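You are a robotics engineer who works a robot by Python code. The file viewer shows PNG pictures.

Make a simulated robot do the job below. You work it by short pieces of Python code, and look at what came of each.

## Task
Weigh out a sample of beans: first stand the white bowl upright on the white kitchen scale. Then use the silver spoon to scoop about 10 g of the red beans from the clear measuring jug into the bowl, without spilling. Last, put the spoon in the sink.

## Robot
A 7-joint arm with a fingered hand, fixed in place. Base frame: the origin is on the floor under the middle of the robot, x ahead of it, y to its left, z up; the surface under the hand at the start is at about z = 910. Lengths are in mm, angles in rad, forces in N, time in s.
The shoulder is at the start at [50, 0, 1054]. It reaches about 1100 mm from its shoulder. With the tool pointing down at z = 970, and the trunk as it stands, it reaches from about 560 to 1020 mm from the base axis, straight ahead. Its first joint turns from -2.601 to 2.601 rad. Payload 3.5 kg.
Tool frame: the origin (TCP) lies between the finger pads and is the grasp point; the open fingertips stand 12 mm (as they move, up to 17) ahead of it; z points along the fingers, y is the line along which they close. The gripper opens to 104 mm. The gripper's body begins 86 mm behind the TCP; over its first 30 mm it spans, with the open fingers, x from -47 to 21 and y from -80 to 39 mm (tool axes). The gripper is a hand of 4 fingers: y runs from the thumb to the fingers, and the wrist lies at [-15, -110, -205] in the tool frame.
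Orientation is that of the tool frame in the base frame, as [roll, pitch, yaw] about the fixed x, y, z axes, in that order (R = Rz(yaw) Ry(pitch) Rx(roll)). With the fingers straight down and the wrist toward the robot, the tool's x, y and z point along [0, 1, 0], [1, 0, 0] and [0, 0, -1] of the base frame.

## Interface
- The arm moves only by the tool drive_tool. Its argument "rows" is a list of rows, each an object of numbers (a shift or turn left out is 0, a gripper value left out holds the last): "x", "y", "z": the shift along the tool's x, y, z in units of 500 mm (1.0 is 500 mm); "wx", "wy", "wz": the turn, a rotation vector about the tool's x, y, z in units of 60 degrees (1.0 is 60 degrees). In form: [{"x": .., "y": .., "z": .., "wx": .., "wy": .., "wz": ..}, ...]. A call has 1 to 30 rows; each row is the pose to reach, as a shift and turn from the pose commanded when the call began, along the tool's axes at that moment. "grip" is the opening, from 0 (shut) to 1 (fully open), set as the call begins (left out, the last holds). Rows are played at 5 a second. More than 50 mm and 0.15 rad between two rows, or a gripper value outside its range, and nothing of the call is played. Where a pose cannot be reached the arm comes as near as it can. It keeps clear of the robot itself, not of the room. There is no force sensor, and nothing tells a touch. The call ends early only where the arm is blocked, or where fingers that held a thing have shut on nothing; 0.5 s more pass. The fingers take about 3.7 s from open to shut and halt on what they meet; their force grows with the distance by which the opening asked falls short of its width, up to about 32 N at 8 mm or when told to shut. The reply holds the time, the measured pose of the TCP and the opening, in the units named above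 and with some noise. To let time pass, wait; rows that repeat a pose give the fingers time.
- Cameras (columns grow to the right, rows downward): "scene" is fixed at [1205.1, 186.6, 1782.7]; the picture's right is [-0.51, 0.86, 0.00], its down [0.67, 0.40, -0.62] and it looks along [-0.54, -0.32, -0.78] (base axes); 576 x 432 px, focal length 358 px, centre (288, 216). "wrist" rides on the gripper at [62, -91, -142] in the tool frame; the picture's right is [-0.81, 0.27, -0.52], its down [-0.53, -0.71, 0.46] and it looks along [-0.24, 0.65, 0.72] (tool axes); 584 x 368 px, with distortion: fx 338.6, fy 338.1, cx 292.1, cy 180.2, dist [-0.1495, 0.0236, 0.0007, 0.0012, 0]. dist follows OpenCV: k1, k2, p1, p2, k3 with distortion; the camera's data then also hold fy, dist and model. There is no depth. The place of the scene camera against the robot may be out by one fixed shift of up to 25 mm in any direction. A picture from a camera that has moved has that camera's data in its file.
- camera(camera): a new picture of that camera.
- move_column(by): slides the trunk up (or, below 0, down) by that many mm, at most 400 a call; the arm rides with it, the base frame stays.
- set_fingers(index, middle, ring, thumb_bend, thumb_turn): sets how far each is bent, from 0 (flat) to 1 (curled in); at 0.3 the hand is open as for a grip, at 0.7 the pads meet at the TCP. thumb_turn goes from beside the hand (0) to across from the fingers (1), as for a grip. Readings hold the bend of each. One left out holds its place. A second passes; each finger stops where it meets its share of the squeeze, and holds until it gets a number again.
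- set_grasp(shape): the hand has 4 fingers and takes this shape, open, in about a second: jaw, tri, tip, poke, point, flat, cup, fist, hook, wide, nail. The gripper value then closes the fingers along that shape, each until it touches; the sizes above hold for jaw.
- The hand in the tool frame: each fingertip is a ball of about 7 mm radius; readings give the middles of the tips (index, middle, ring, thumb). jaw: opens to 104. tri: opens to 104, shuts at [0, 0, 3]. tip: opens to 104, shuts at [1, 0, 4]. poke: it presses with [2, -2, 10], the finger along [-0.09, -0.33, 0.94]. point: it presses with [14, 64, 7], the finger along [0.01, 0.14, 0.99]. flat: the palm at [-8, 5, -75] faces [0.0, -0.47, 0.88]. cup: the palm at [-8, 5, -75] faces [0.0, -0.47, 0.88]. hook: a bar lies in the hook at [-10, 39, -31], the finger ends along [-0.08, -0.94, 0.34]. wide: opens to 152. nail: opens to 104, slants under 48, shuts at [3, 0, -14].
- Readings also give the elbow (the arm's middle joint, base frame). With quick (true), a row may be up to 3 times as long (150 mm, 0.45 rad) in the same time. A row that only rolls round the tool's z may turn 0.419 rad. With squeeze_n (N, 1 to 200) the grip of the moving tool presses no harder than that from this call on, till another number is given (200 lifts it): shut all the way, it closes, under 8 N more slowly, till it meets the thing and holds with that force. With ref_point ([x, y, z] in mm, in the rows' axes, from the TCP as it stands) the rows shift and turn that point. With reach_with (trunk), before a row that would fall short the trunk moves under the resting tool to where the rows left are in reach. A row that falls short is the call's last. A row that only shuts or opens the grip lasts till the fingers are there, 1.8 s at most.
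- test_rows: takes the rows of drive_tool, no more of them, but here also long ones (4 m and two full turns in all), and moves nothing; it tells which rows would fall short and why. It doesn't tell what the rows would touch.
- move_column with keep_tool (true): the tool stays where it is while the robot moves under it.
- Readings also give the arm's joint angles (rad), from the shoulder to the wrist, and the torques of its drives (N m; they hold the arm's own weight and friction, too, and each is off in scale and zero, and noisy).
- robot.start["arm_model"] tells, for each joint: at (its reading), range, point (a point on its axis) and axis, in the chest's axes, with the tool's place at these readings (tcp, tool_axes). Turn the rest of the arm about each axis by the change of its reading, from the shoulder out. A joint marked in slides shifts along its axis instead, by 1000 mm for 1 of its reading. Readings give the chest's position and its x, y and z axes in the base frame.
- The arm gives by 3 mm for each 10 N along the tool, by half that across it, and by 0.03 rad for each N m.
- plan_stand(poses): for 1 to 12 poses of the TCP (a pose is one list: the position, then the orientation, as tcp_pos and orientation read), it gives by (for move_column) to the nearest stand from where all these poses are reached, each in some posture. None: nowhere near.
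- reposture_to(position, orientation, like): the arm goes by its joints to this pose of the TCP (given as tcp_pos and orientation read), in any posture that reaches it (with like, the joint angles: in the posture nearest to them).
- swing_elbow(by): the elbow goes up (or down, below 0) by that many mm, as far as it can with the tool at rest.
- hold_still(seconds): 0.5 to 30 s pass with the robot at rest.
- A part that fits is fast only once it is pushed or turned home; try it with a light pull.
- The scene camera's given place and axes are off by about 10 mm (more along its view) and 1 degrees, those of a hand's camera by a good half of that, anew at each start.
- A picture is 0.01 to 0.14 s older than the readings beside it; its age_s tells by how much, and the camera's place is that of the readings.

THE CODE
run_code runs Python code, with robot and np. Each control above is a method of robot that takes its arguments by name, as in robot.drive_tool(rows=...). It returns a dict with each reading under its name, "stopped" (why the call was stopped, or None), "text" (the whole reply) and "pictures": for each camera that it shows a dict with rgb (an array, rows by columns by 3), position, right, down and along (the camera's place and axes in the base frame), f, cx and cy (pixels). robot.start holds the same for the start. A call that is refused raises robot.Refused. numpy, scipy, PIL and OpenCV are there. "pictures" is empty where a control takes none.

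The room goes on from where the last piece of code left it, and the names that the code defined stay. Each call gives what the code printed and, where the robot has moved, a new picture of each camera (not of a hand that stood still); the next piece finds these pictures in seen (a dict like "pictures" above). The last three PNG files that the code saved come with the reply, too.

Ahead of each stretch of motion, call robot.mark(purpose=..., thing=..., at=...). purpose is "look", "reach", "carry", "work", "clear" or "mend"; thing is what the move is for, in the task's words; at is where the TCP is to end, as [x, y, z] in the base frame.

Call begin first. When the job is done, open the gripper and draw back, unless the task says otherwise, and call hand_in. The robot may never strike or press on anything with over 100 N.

Request:
begin()

```text
The code runs in /workdir/runs/start0.
time_s: 0.0
tcp_pos: [525.0, -209.1, 1257.6]
orientation: [3.141, -0.001, 1.572]
grip_width: 103.6
shape: jaw
bend: [0.3, 0.3, 0.3, 0.3, 0.97]
fingertips: [[5.7, 58.4, 3.2], [-11.4, 58.5, 3.8], [-27.6, 59.3, 0.5], [-1.0, -58.6, 2.0]]
joint angles: [0.552, 2.334, 0.096, 0.096, 0.326, -1.754, -0.396]
joint torques: [-0.73, 14.95, 31.89, 11.39, 0.28, 0.83, 0.21]
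elbow: [355.2, -187.4, 1393.7]
trunk travel left (down, up): [-539.0, 171.0]
chest position: [0.6, 0.1, 1054.4]
chest axes: [[1.0, 0.0, 0.0006], [0.0, 1.0, -0.0001], [-0.0006, 0.0001, 1.0]]
at 0 s; pictures: scene, wrist
```

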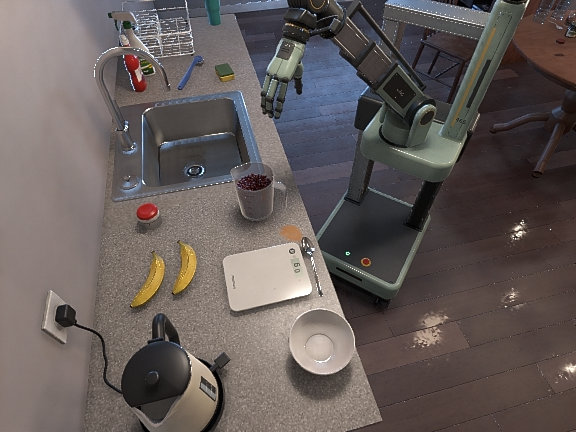

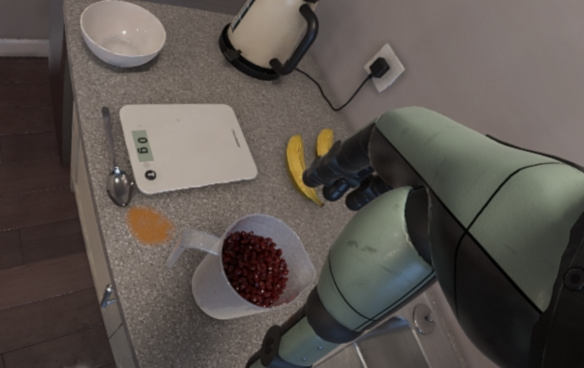

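```python
import numpy as np, cv2, json
from PIL import Image
st=robot.start
print({k:(v if k not in('pictures','text') else None) for k,v in st.items()})
for n,p in st['pictures'].items():
    print(n,{k:v for k,v in p.items() if k!='rgb'})
def save(p,name,box=None,s=3):
    im=Image.fromarray(p['rgb'] if isinstance(p,dict) else p)
    if box: im=im.crop(box)
    im=im.resize((int(im.width*s),int(im.height*s)),Image.BICUBIC); im.save(name)
P0=st['pictures']
save(P0['scene'],'s.png',s=2.5)
save(P0['wrist'],'w.png',s=2.5)
save(P0['scene'],'s2.png',box=(200,140,380,390),s=5)
```

```text
{'stopped': None, 'text': None, 'time_s': 0.0, 'tcp_pos': [525.0, -209.1, 1257.6], 'orientation': [3.141, -0.001, 1.572], 'grip_width': 103.6, 'shape': 'jaw', 'bend': [0.3, 0.3, 0.3, 0.3, 0.97], 'fingertips': [[5.7, 58.4, 3.2], [-11.4, 58.5, 3.8], [-27.6, 59.3, 0.5], [-1.0, -58.6, 2.0]], 'joint angles': [0.552, 2.334, 0.096, 0.096, 0.326, -1.754, -0.396], 'joint torques': [-0.73, 14.95, 31.89, 11.39, 0.28, 0.83, 0.21], 'elbow': [355.2, -187.4, 1393.7], 'trunk travel left (down, up)': [-539.0, 171.0], 'chest position': [0.6, 0.1, 1054.4], 'chest axes': [[1.0, 0.0, 0.0006], [0.0, 1.0, -0.0001], [-0.0006, 0.0001, 1.0]], 'pictures': None, 'arm_model': {'at': [0.5517, 2.33385, 0.09669, 0.09669, 0.32655, -1.75336, -0.39549], 'range': [[-2.56563, 2.56563], [0.66323, 2.40855], [0.0, 0.24435], [0.0, 0.24435], [-2.86234, 2.86234], [-2.00713, 2.00713], [-3.00197, 3.00197]], 'point': [[50.5, -0.1, -129.4], [50.6, -0.1, 0.6], [282.6, -142.8, 260.8], [354.4, -187.0, 341.3], [354.4, -187.0, 341.3], [416.0, -224.8, 410.4], [455.1, -224.8, 358.5]], 'axis': [[-0.0006, 0.0001, -1.0], [-0.5241, -0.8516, 0.0002], [0.6159, -0.3789, 0.6908], [0.6159, -0.3789, 0.6908], [0.6159, -0.3789, 0.6908], [-0.3078, -0.9228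, -0.2317], [0.6014, 0.0, -0.799]], 'slides': [False, False, True, True, False, False, False], 'tcp': [526.3, -209.8, 205.1], 'tool_axes': [[0.0, 1.0, 0.0], [1.0, 0.0, -0.0006], [-0.0006, 0.0, -1.0]]}}
scene {'position': array([1205.1,  186.6, 1782.7]), 'right': array([-0.5128,  0.8585,  0.    ]), 'down': array([ 0.6708,  0.4008, -0.624 ]), 'along': array([-0.5357, -0.32  , -0.7814]), 'f': 358.2, 'cx': 288.0, 'cy': 216.0, 'age_s': 0.107}
wrist {'position': array([ 435.6, -149.1, 1399.8]), 'right': array([ 0.2752, -0.8106,  0.5169]), 'down': array([-0.7133, -0.5325, -0.4555]), 'along': array([ 0.6446, -0.2434, -0.7248]), 'f': 338.6, 'cx': 292.1, 'cy': 180.2, 'fy': 338.1, 'dist': array([-0.1495,  0.0236,  0.0007,  0.0012,  0.    ]), 'model': 'radial', 'age_s': 0.024}
at 0 s; pictures: s.png, w.png, s2.png
```

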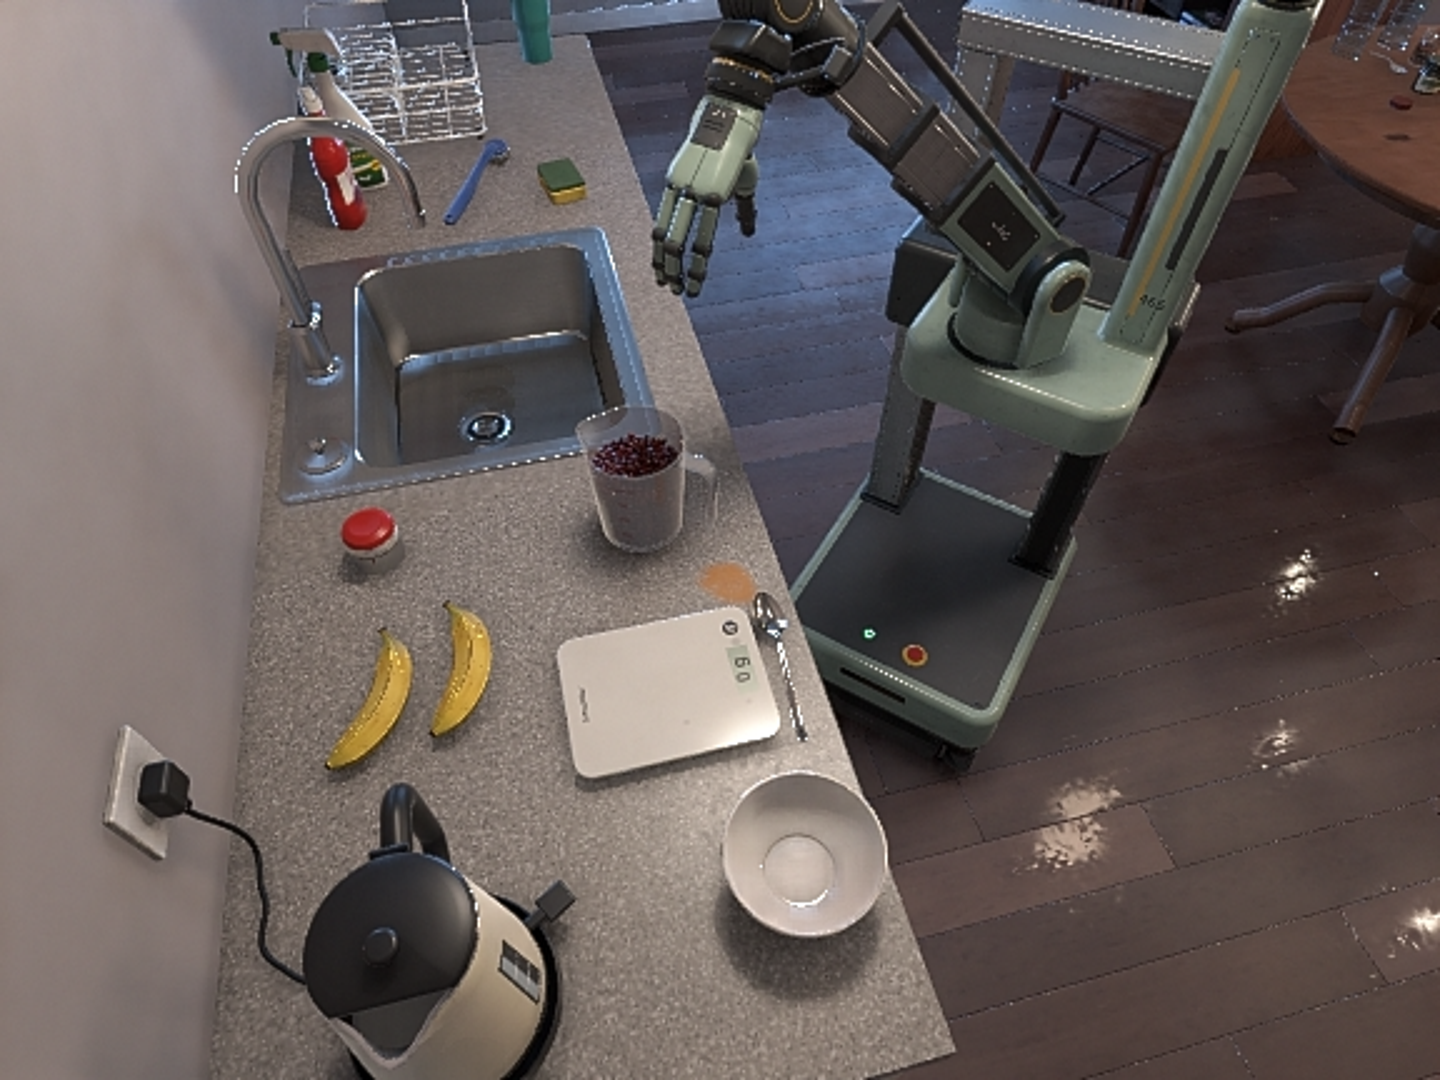

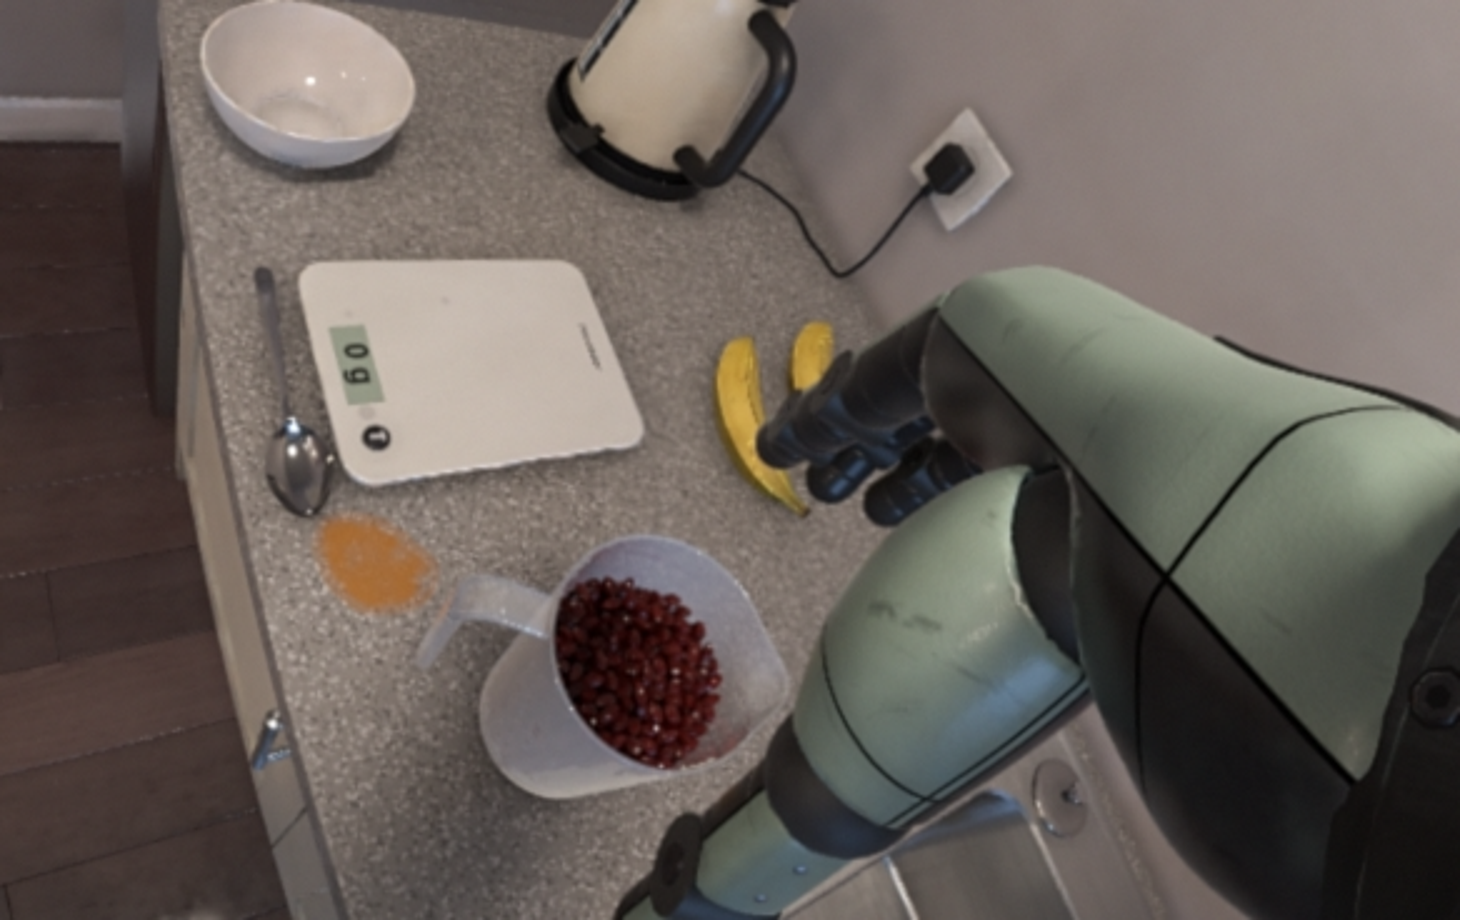

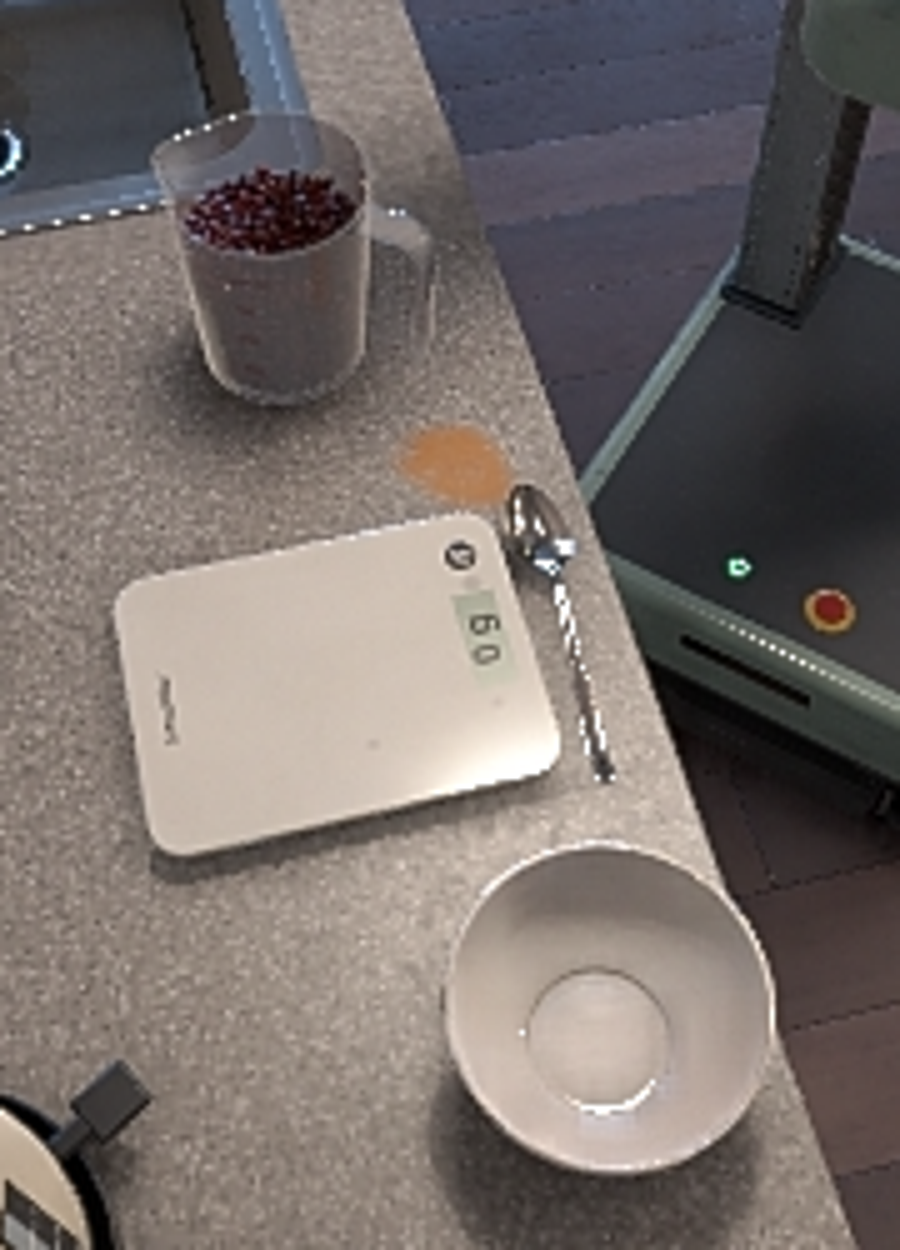

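```python
from scipy.spatial.transform import Rotation as Rot
from scipy.optimize import least_squares
np.set_printoptions(precision=3,suppress=True,linewidth=150)
def camR(p): return np.array([p['right'],p['down'],p['along']]).T
def K(p): return np.array([[p['f'],0,p['cx']],[0,p.get('fy',p['f']),p['cy']],[0,0,1]],float)
def ray(p,uv):
    uv=np.array(uv,float).reshape(-1,1,2)
    d=np.array(p.get('dist',np.zeros(5)),float)
    n=cv2.undistortPointsIter(uv,K(p),d,None,None,(3,100,1e-9)).reshape(-1,2)
    r=np.c_[n,np.ones(len(n))]@camR(p).T
    r/=np.linalg.norm(r,axis=1)[:,None]
    return r if len(r)>1 else r[0]
def proj(p,X):
    X=np.array(X,float).reshape(-1,3)
    c=(X-p['position'])@camR(p)
    d=np.array(p.get('dist',np.zeros(5)),float)
    u,_=cv2.projectPoints(c,np.zeros(3),np.zeros(3),K(p),d)
    u=u.reshape(-1,2)
    return u if len(u)>1 else u[0]
def onz(p,uv,z):
    r=np.atleast_2d(ray(p,uv)); t=(z-p['position'][2])/r[:,2]
    o=p['position']+r*t[:,None]
    return o if len(o)>1 else o[0]
def tri(obs):
    A=np.zeros((3,3));b=np.zeros(3)
    for p,uv in obs:
        r=ray(p,uv);M=np.eye(3)-np.outer(r,r);A+=M;b+=M@p['position']
    X=np.linalg.solve(A,b)
    return X,[round(float(np.linalg.norm(np.cross(X-p['position'],ray(p,uv)))),1) for p,uv in obs]
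def avg(cam,n=6):
    ps=[robot.camera(camera=cam)['pictures'][cam] for _ in range(n)]
    p=dict(ps[-1]); p['rgb']=np.clip(np.mean([q['rgb'].astype(float) for q in ps],0)+.5,0,255).astype(np.uint8)
    for k in('position','right','down','along'): p[k]=np.mean([q[k] for q in ps],0)
    return p
from PIL import ImageDraw
def zoom(p,name,box,s=6,pts=None,step=10,gamma=1.0,lines=None):
    a=p['rgb']
    if gamma!=1: a=(255*(a/255.)**gamma).astype(np.uint8)
    im=Image.fromarray(a).crop(box); im=im.resize((int(im.width*s),int(im.height*s)),Image.BICUBIC)
    d=ImageDraw.Draw(im)
    for u in range((box[0]//step+1)*step,box[2],step):
        x=(u-box[0]+.5)*s; d.line([x,0,x,8],fill=(255,255,0)); d.text((x+2,8),str(u),fill=(255,255,0))
    for v in range((box[1]//step+1)*step,box[3],step):
        y=(v-box[1]+.5)*s; d.line([0,y,8,y],fill=(255,255,0)); d.text((10,y-5),str(v),fill=(255,255,0))
    if pts is not None:
        for u,v in np.atleast_2d(pts):
            x=(u-box[0]+.5)*s;y=(v-box[1]+.5)*s; d.ellipse([x-1.5,y-1.5,x+1.5,y+1.5],fill=(0,255,0))
    im.save(name)
S0=avg('scene');W0=avg('wrist')
r=robot.camera(camera='scene');print(r['text'])
zoom(S0,'a.png',(210,150,360,320),7)
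zoom(W0,'b.png',(90,90,330,330),5)
zoom(S0,'c.png',(245,40,325,130),10)
```

```text
taken
at 0 s; pictures: a.png, b.png, c.png
```

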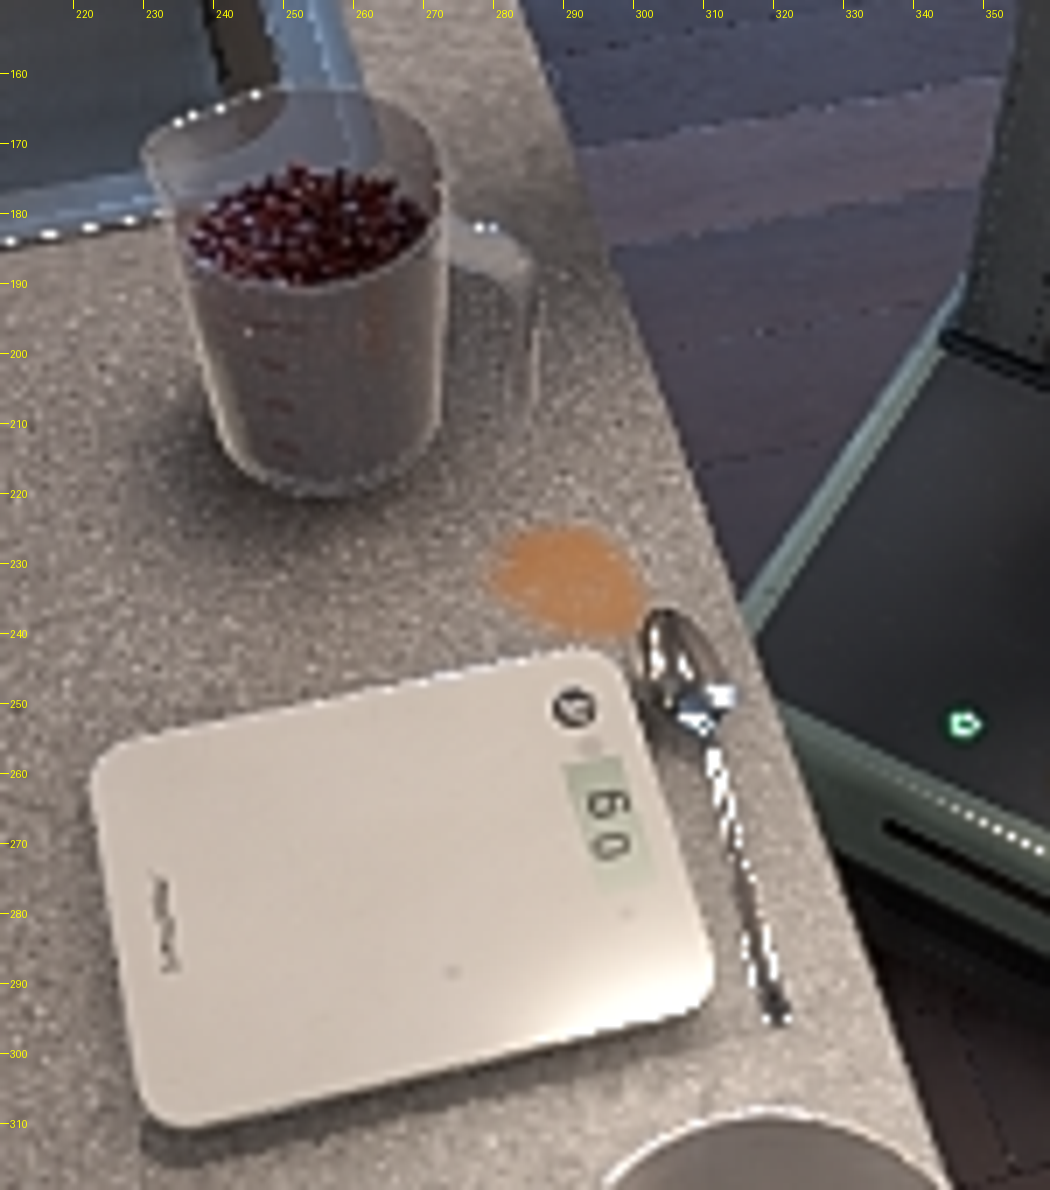

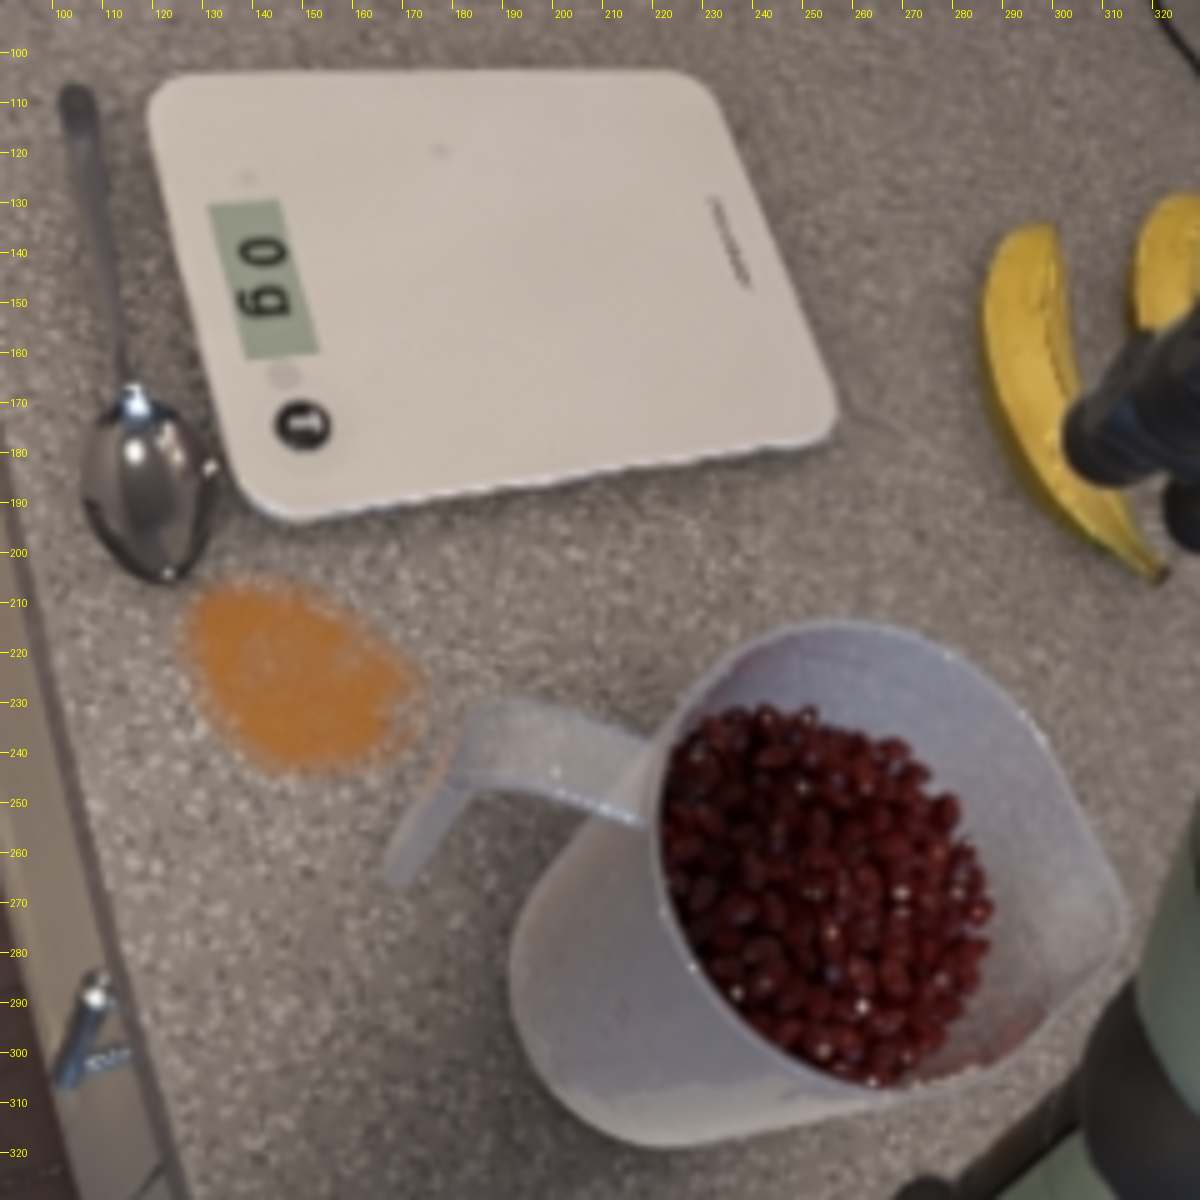

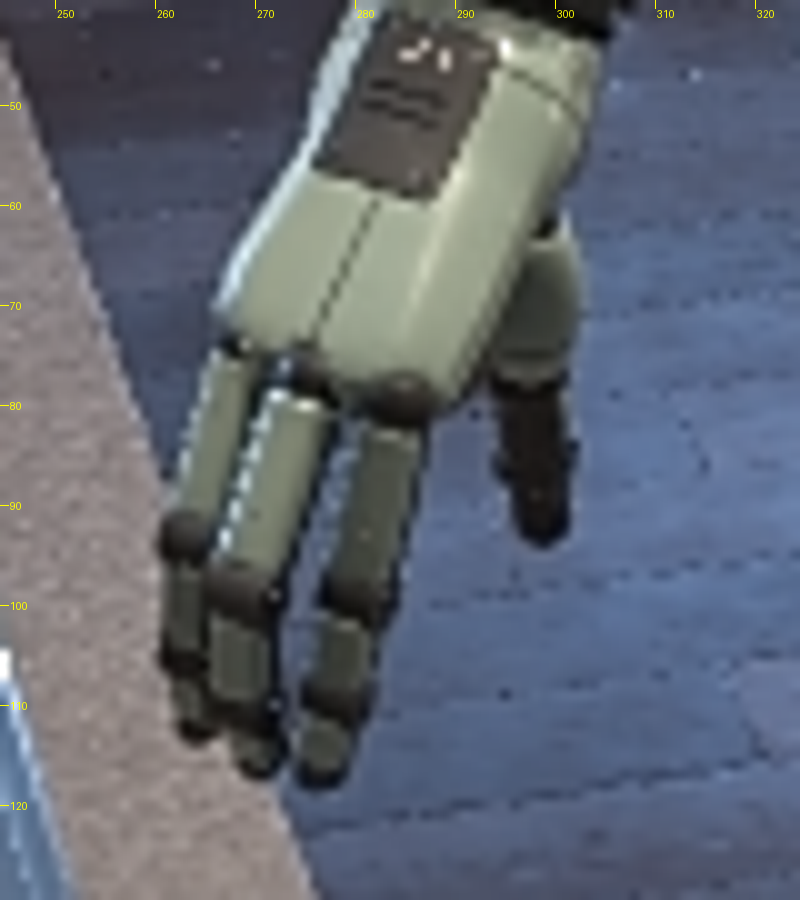

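```python
def Rof(o): return Rot.from_euler('xyz',o).as_matrix()
R0=Rof(st['orientation']);p0=np.array(st['tcp_pos'])
tips=p0+np.array(st['fingertips'])@R0.T
print(tips);print(proj(S0,tips));print(proj(W0,tips))
feat={'T':((291.5,250.5),(150,174.5)),'spot':((274,288.3),(177.7,119.8)),'spot2':((299,279.8),(139,125)),
'0':((296.5,270.6),(142,139.8)),'sp_end':((320.7,296),(104.3,106.5)),'sp_tip':((304,236.5),(123,206)),
'ban':((178.5,241.3),(321.5,204.3)),'spout':((229.8,171.5),(315,275)),'logo':((233,281.5),(235.5,138.3)),
'stain':((290.5,232.3),(149,224.5)),'d1':((290,258.8),(153.3,160)),'d2':((297.8,257.3),(139,161.5))}
for k,(a,b) in feat.items():
    print(k,*tri([(S0,a),(W0,b)]),onz(S0,a,910),onz(W0,b,910))
zoom(S0,'a.png',(40,220,240,432),6)
zoom(W0,'b.png',(50,0,420,130),4)
zoom(W0,'c.png',(230,120,480,368),5,pts=proj(W0,tips),gamma=.6)
```

```text
[[ 583.395 -203.327 1254.44 ]
 [ 583.516 -220.426 1253.823]
 [ 584.333 -236.628 1257.108]
 [ 466.402 -210.168 1255.564]]
[[281.441 115.738]
 [275.461 113.801]
 [269.65  110.795]
 [302.633  91.203]]
[[307.125 163.869]
 [327.799 178.603]
 [350.39  188.623]
 [253.702 357.219]]
T [713.788 -91.91  915.877] [2.8, 2.8] [711.345 -96.531 910.   ] [715.965 -88.59  910.   ]
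spot [839.982 -71.843 913.454] [2.9, 2.9] [839.36  -75.643 910.   ] [841.541 -68.692 910.   ]
spot2 [783.78  -27.198 914.178] [2.7, 2.7] [782.734 -30.708 910.   ] [785.659 -23.714 910.   ]
0 [762.323 -47.202 913.75 ] [2.8, 2.8] [761.42  -50.896 910.   ] [763.639 -43.802 910.   ]
sp_end [788.286  42.733 898.157] [2.5, 2.5] [794.989  42.427 910.   ] [778.995  40.484 910.   ]
sp_tip [648.291 -86.901 909.836] [3.1, 3.1] [649.494 -89.715 910.   ] [646.973 -84.118 910.   ]
ban [ 857.125 -391.704  915.652] [3.1, 3.1] [ 854.571 -399.233  910.   ] [ 860.246 -391.049  910.   ]
spout [ 639.527 -349.397 1038.923] [1.8, 1.8] [ 540.896 -444.828  910.   ] [ 711.409 -418.252  910.   ]
logo [ 880.072 -177.871  913.257] [2.9, 2.9] [ 879.313 -182.29   910.   ] [ 881.494 -175.315  910.   ]
stain [ 648.884 -133.074  898.825] [3.3, 3.3] [ 656.826 -132.145  910.   ] [ 642.841 -130.497  910.   ]
d1 [739.816 -81.88  915.368] [2.5, 2.5] [737.723 -85.945 910.   ] [742.119 -78.83  910.   ]
d2 [723.756 -65.571 914.769] [2.6, 2.6] [721.999 -69.377 910.   ] [725.517 -62.392 910.   ]
at 0 s; pictures: a.png, b.png, c.png
```

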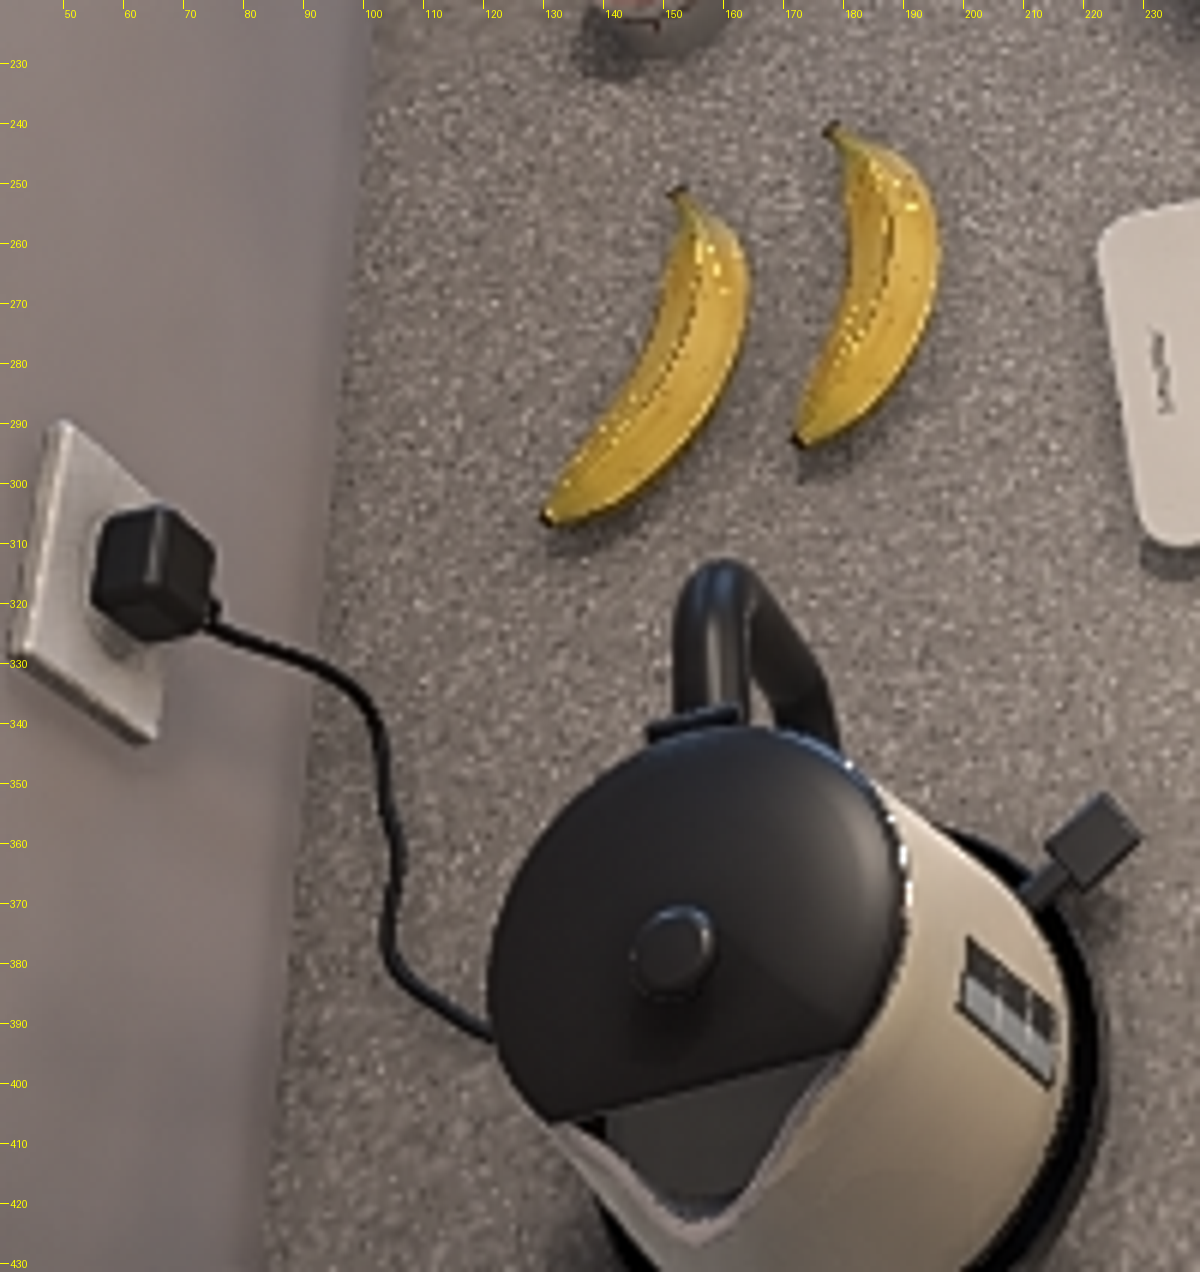

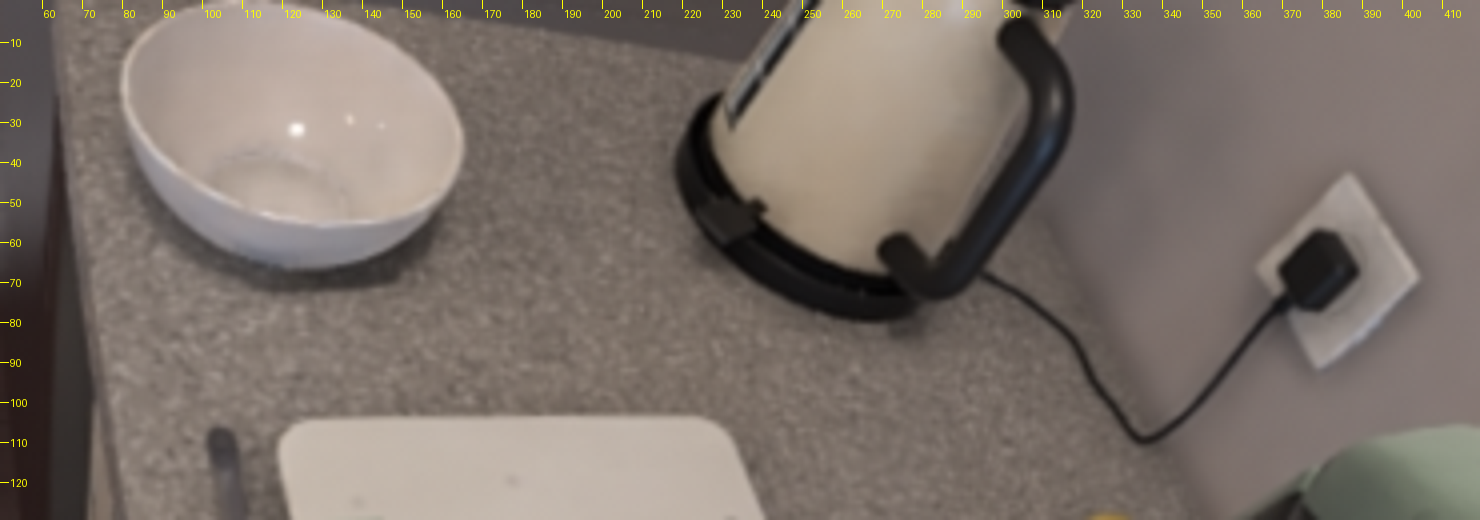

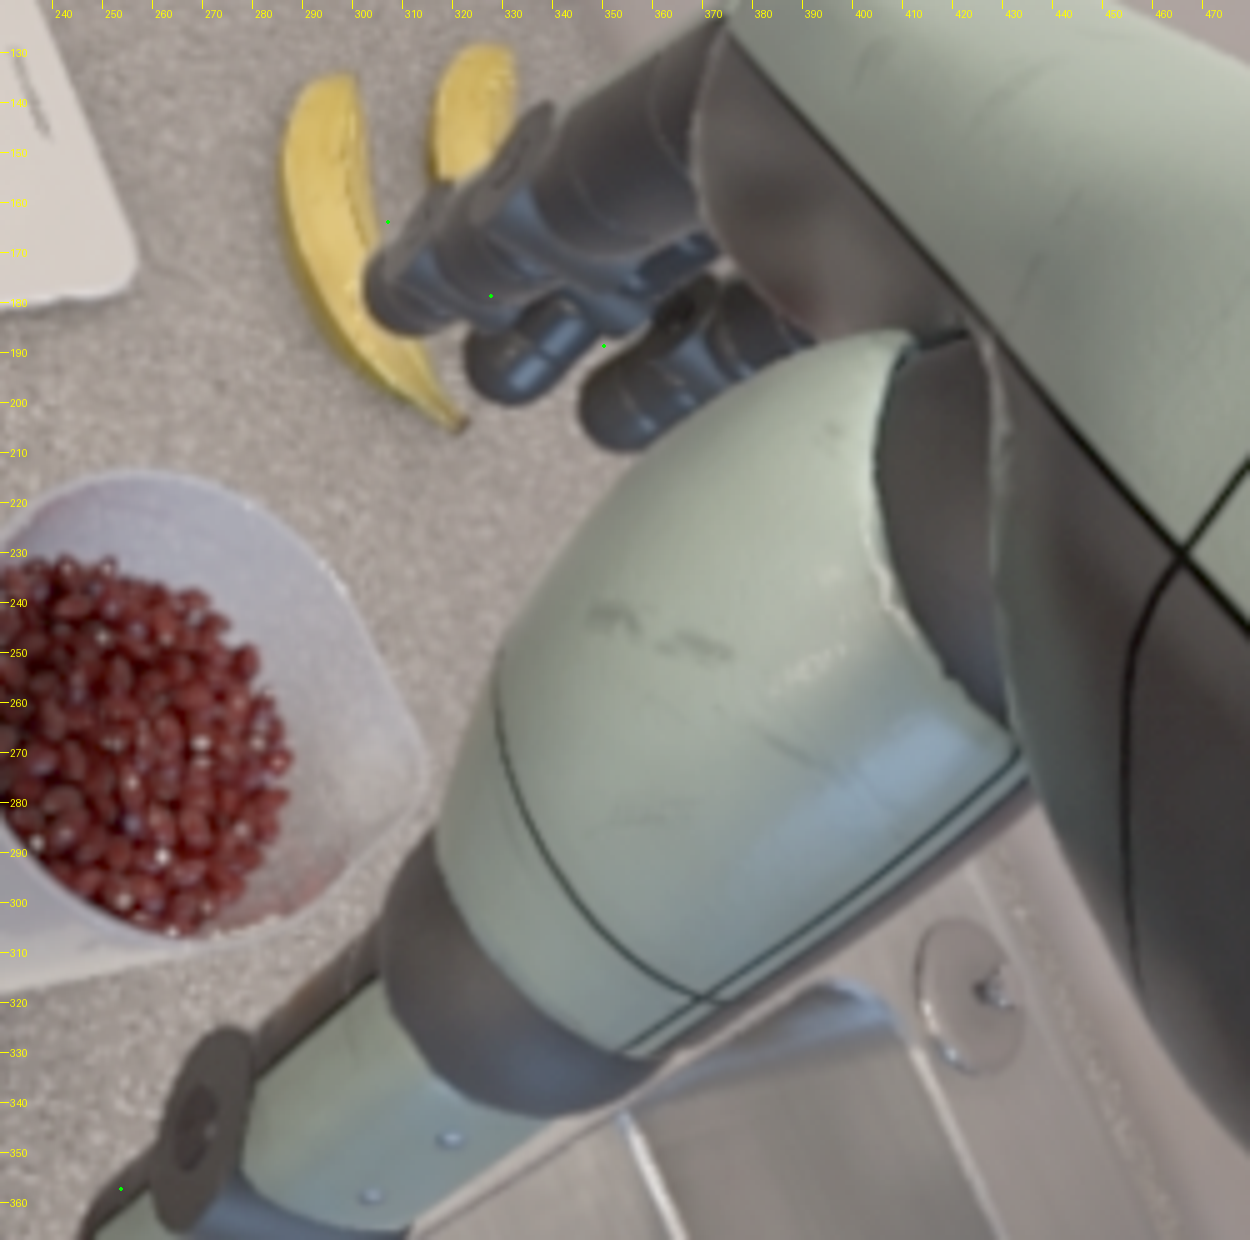

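```python
views={}   # name -> dict(pic, cam, tcp, R)
def addview(name,pic,cam,tcp=None,R=None): views[name]=dict(pic=pic,cam=cam,tcp=tcp,R=R)
addview('S0',S0,'scene');addview('W0',W0,'wrist',p0,R0)
cal={'scene':np.zeros(6),'wrist':np.zeros(6)}
def corr(p,c=None):
    if c is None: c=cal['wrist' if 'dist' in p else 'scene']
    q=dict(p);R=camR(p)
    q['position']=p['position']+R@c[:3]
    R2=R@Rot.from_rotvec(c[3:]).as_matrix()
    q['right'],q['down'],q['along']=R2.T
    return q
OBS={k:{'S0':a,'W0':b} for k,(a,b) in feat.items() if k not in('sp_end','sp_tip','spout')}
OBS['sock1']={'S0':(49.5,289.7),'W0':(404.3,69)}
OBS['sock2']={'S0':(41.8,328.5),'W0':(386.7,42.5)}
OBS['sock3']={'S0':(64,343),'W0':(363.3,66.5)}
KN=[('S0',tips[i],uv,.7) for i,uv in enumerate([(276.7,115.3),(270.5,114.3),(264.5,111),(298.7,91.3)])]
KN+=[('W0',tips[i],uv,1.5) for i,uv in enumerate([(312.5,176.5),(332.5,191),(355.3,200)])]
ZP={'stain':(910,6)}
def BA(verbose=True):
    keys=[k for k in OBS if len(OBS[k])>1]
    X0=[tri([(corr(views[v]['pic']),uv) for v,uv in OBS[k].items()])[0] for k in keys]
    byv={v:[(i,OBS[k][v]) for i,k in enumerate(keys) if v in OBS[k]] for v in views}
    def res(x):
        c={'scene':x[:6],'wrist':x[6:12]};X=x[12:].reshape(-1,3)
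        pc={v:corr(d['pic'],c[d['cam']]) for v,d in views.items()}
        r=[x[:3]/14,x[3:6]/.015,x[6:9]/5,x[9:12]/.009]
        for v,l in byv.items():
            if l: r.append(((np.atleast_2d(proj(pc[v],X[[i for i,_ in l]]))-np.array([u for _,u in l]))/.6).ravel())
        for i,k in enumerate(keys):
            if k in ZP: r.append([(X[i,2]-ZP[k][0])/ZP[k][1]])
        for v,P,uv,s in KN: r.append((proj(pc[v],P)-uv)/s)
        return np.concatenate(r)
    o=least_squares(res,np.r_[cal['scene'],cal['wrist'],np.ravel(X0)],x_scale='jac',loss='soft_l1')
    cal['scene']=o.x[:6];cal['wrist']=o.x[6:12]
    PT=dict(zip(keys,o.x[12:].reshape(-1,3)))
    print(cal,o.cost)
    if verbose:
        for k in keys:
            if not k.startswith('_'): print(k,PT[k],{v:np.round(proj(corr(views[v]['pic']),PT[k])-uv,1).tolist() for v,uv in OBS[k].items()})
        for v,P,uv,s in KN: print(v,np.round(proj(corr(views[v]['pic']),P)-uv,1),end=';')
    return PT
PT=BA()
zoom(S0,'a.png',(280,295,370,385),12)
zoom(W0,'b.png',(70,0,180,80),12)
zoom(W0,'c.png',(85,95,150,215),10,gamma=.8)
```

```text
{'scene': array([10.403,  2.448,  8.2  ,  0.005,  0.002, -0.004]), 'wrist': array([-3.566, -6.868, -3.363,  0.005, -0.   ,  0.003])} 3.1885166252522685
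T [711.74  -81.267 929.444] {'S0': [0.0, 0.0], 'W0': [0.0, 0.0]}
spot [835.761 -61.364 927.512] {'S0': [-0.1, -0.0], 'W0': [-0.0, -0.0]}
spot2 [780.688 -17.671 928.135] {'S0': [-0.1, -0.0], 'W0': [-0.0, -0.0]}
0 [759.528 -37.269 927.585] {'S0': [0.0, 0.0], 'W0': [0.0, 0.0]}
ban [ 851.844 -374.861  929.063] {'S0': [-0.0, -0.0], 'W0': [-0.0, -0.0]}
logo [ 874.846 -165.336  927.175] {'S0': [-0.1, -0.1], 'W0': [-0.1, -0.0]}
stain [ 647.826 -121.47   912.486] {'S0': [0.3, 0.1], 'W0': [0.1, 0.1]}
d1 [737.413 -71.544 929.039] {'S0': [-0.2, -0.0], 'W0': [-0.1, -0.0]}
d2 [721.646 -55.512 928.436] {'S0': [-0.1, -0.0], 'W0': [-0.1, -0.0]}
sock1 [1153.113 -387.686 1120.088] {'S0': [-0.0, -0.0], 'W0': [-0.1, -0.0]}
sock2 [1211.894 -331.176 1118.76 ] {'S0': [0.0, 0.0], 'W0': [0.1, 0.0]}
sock3 [1209.731 -330.85  1036.366] {'S0': [0.1, 0.1], 'W0': [0.3, 0.0]}
S0 [-0.   0.5];S0 [ 0.2 -0.5];S0 [ 0.3 -0.2];S0 [-0.3  0.1];W0 [-0.  -0.1];W0 [ 0.2 -0.4];W0 [-0.4  0.2];
at 0 s; pictures: a.png, b.png, c.png
```

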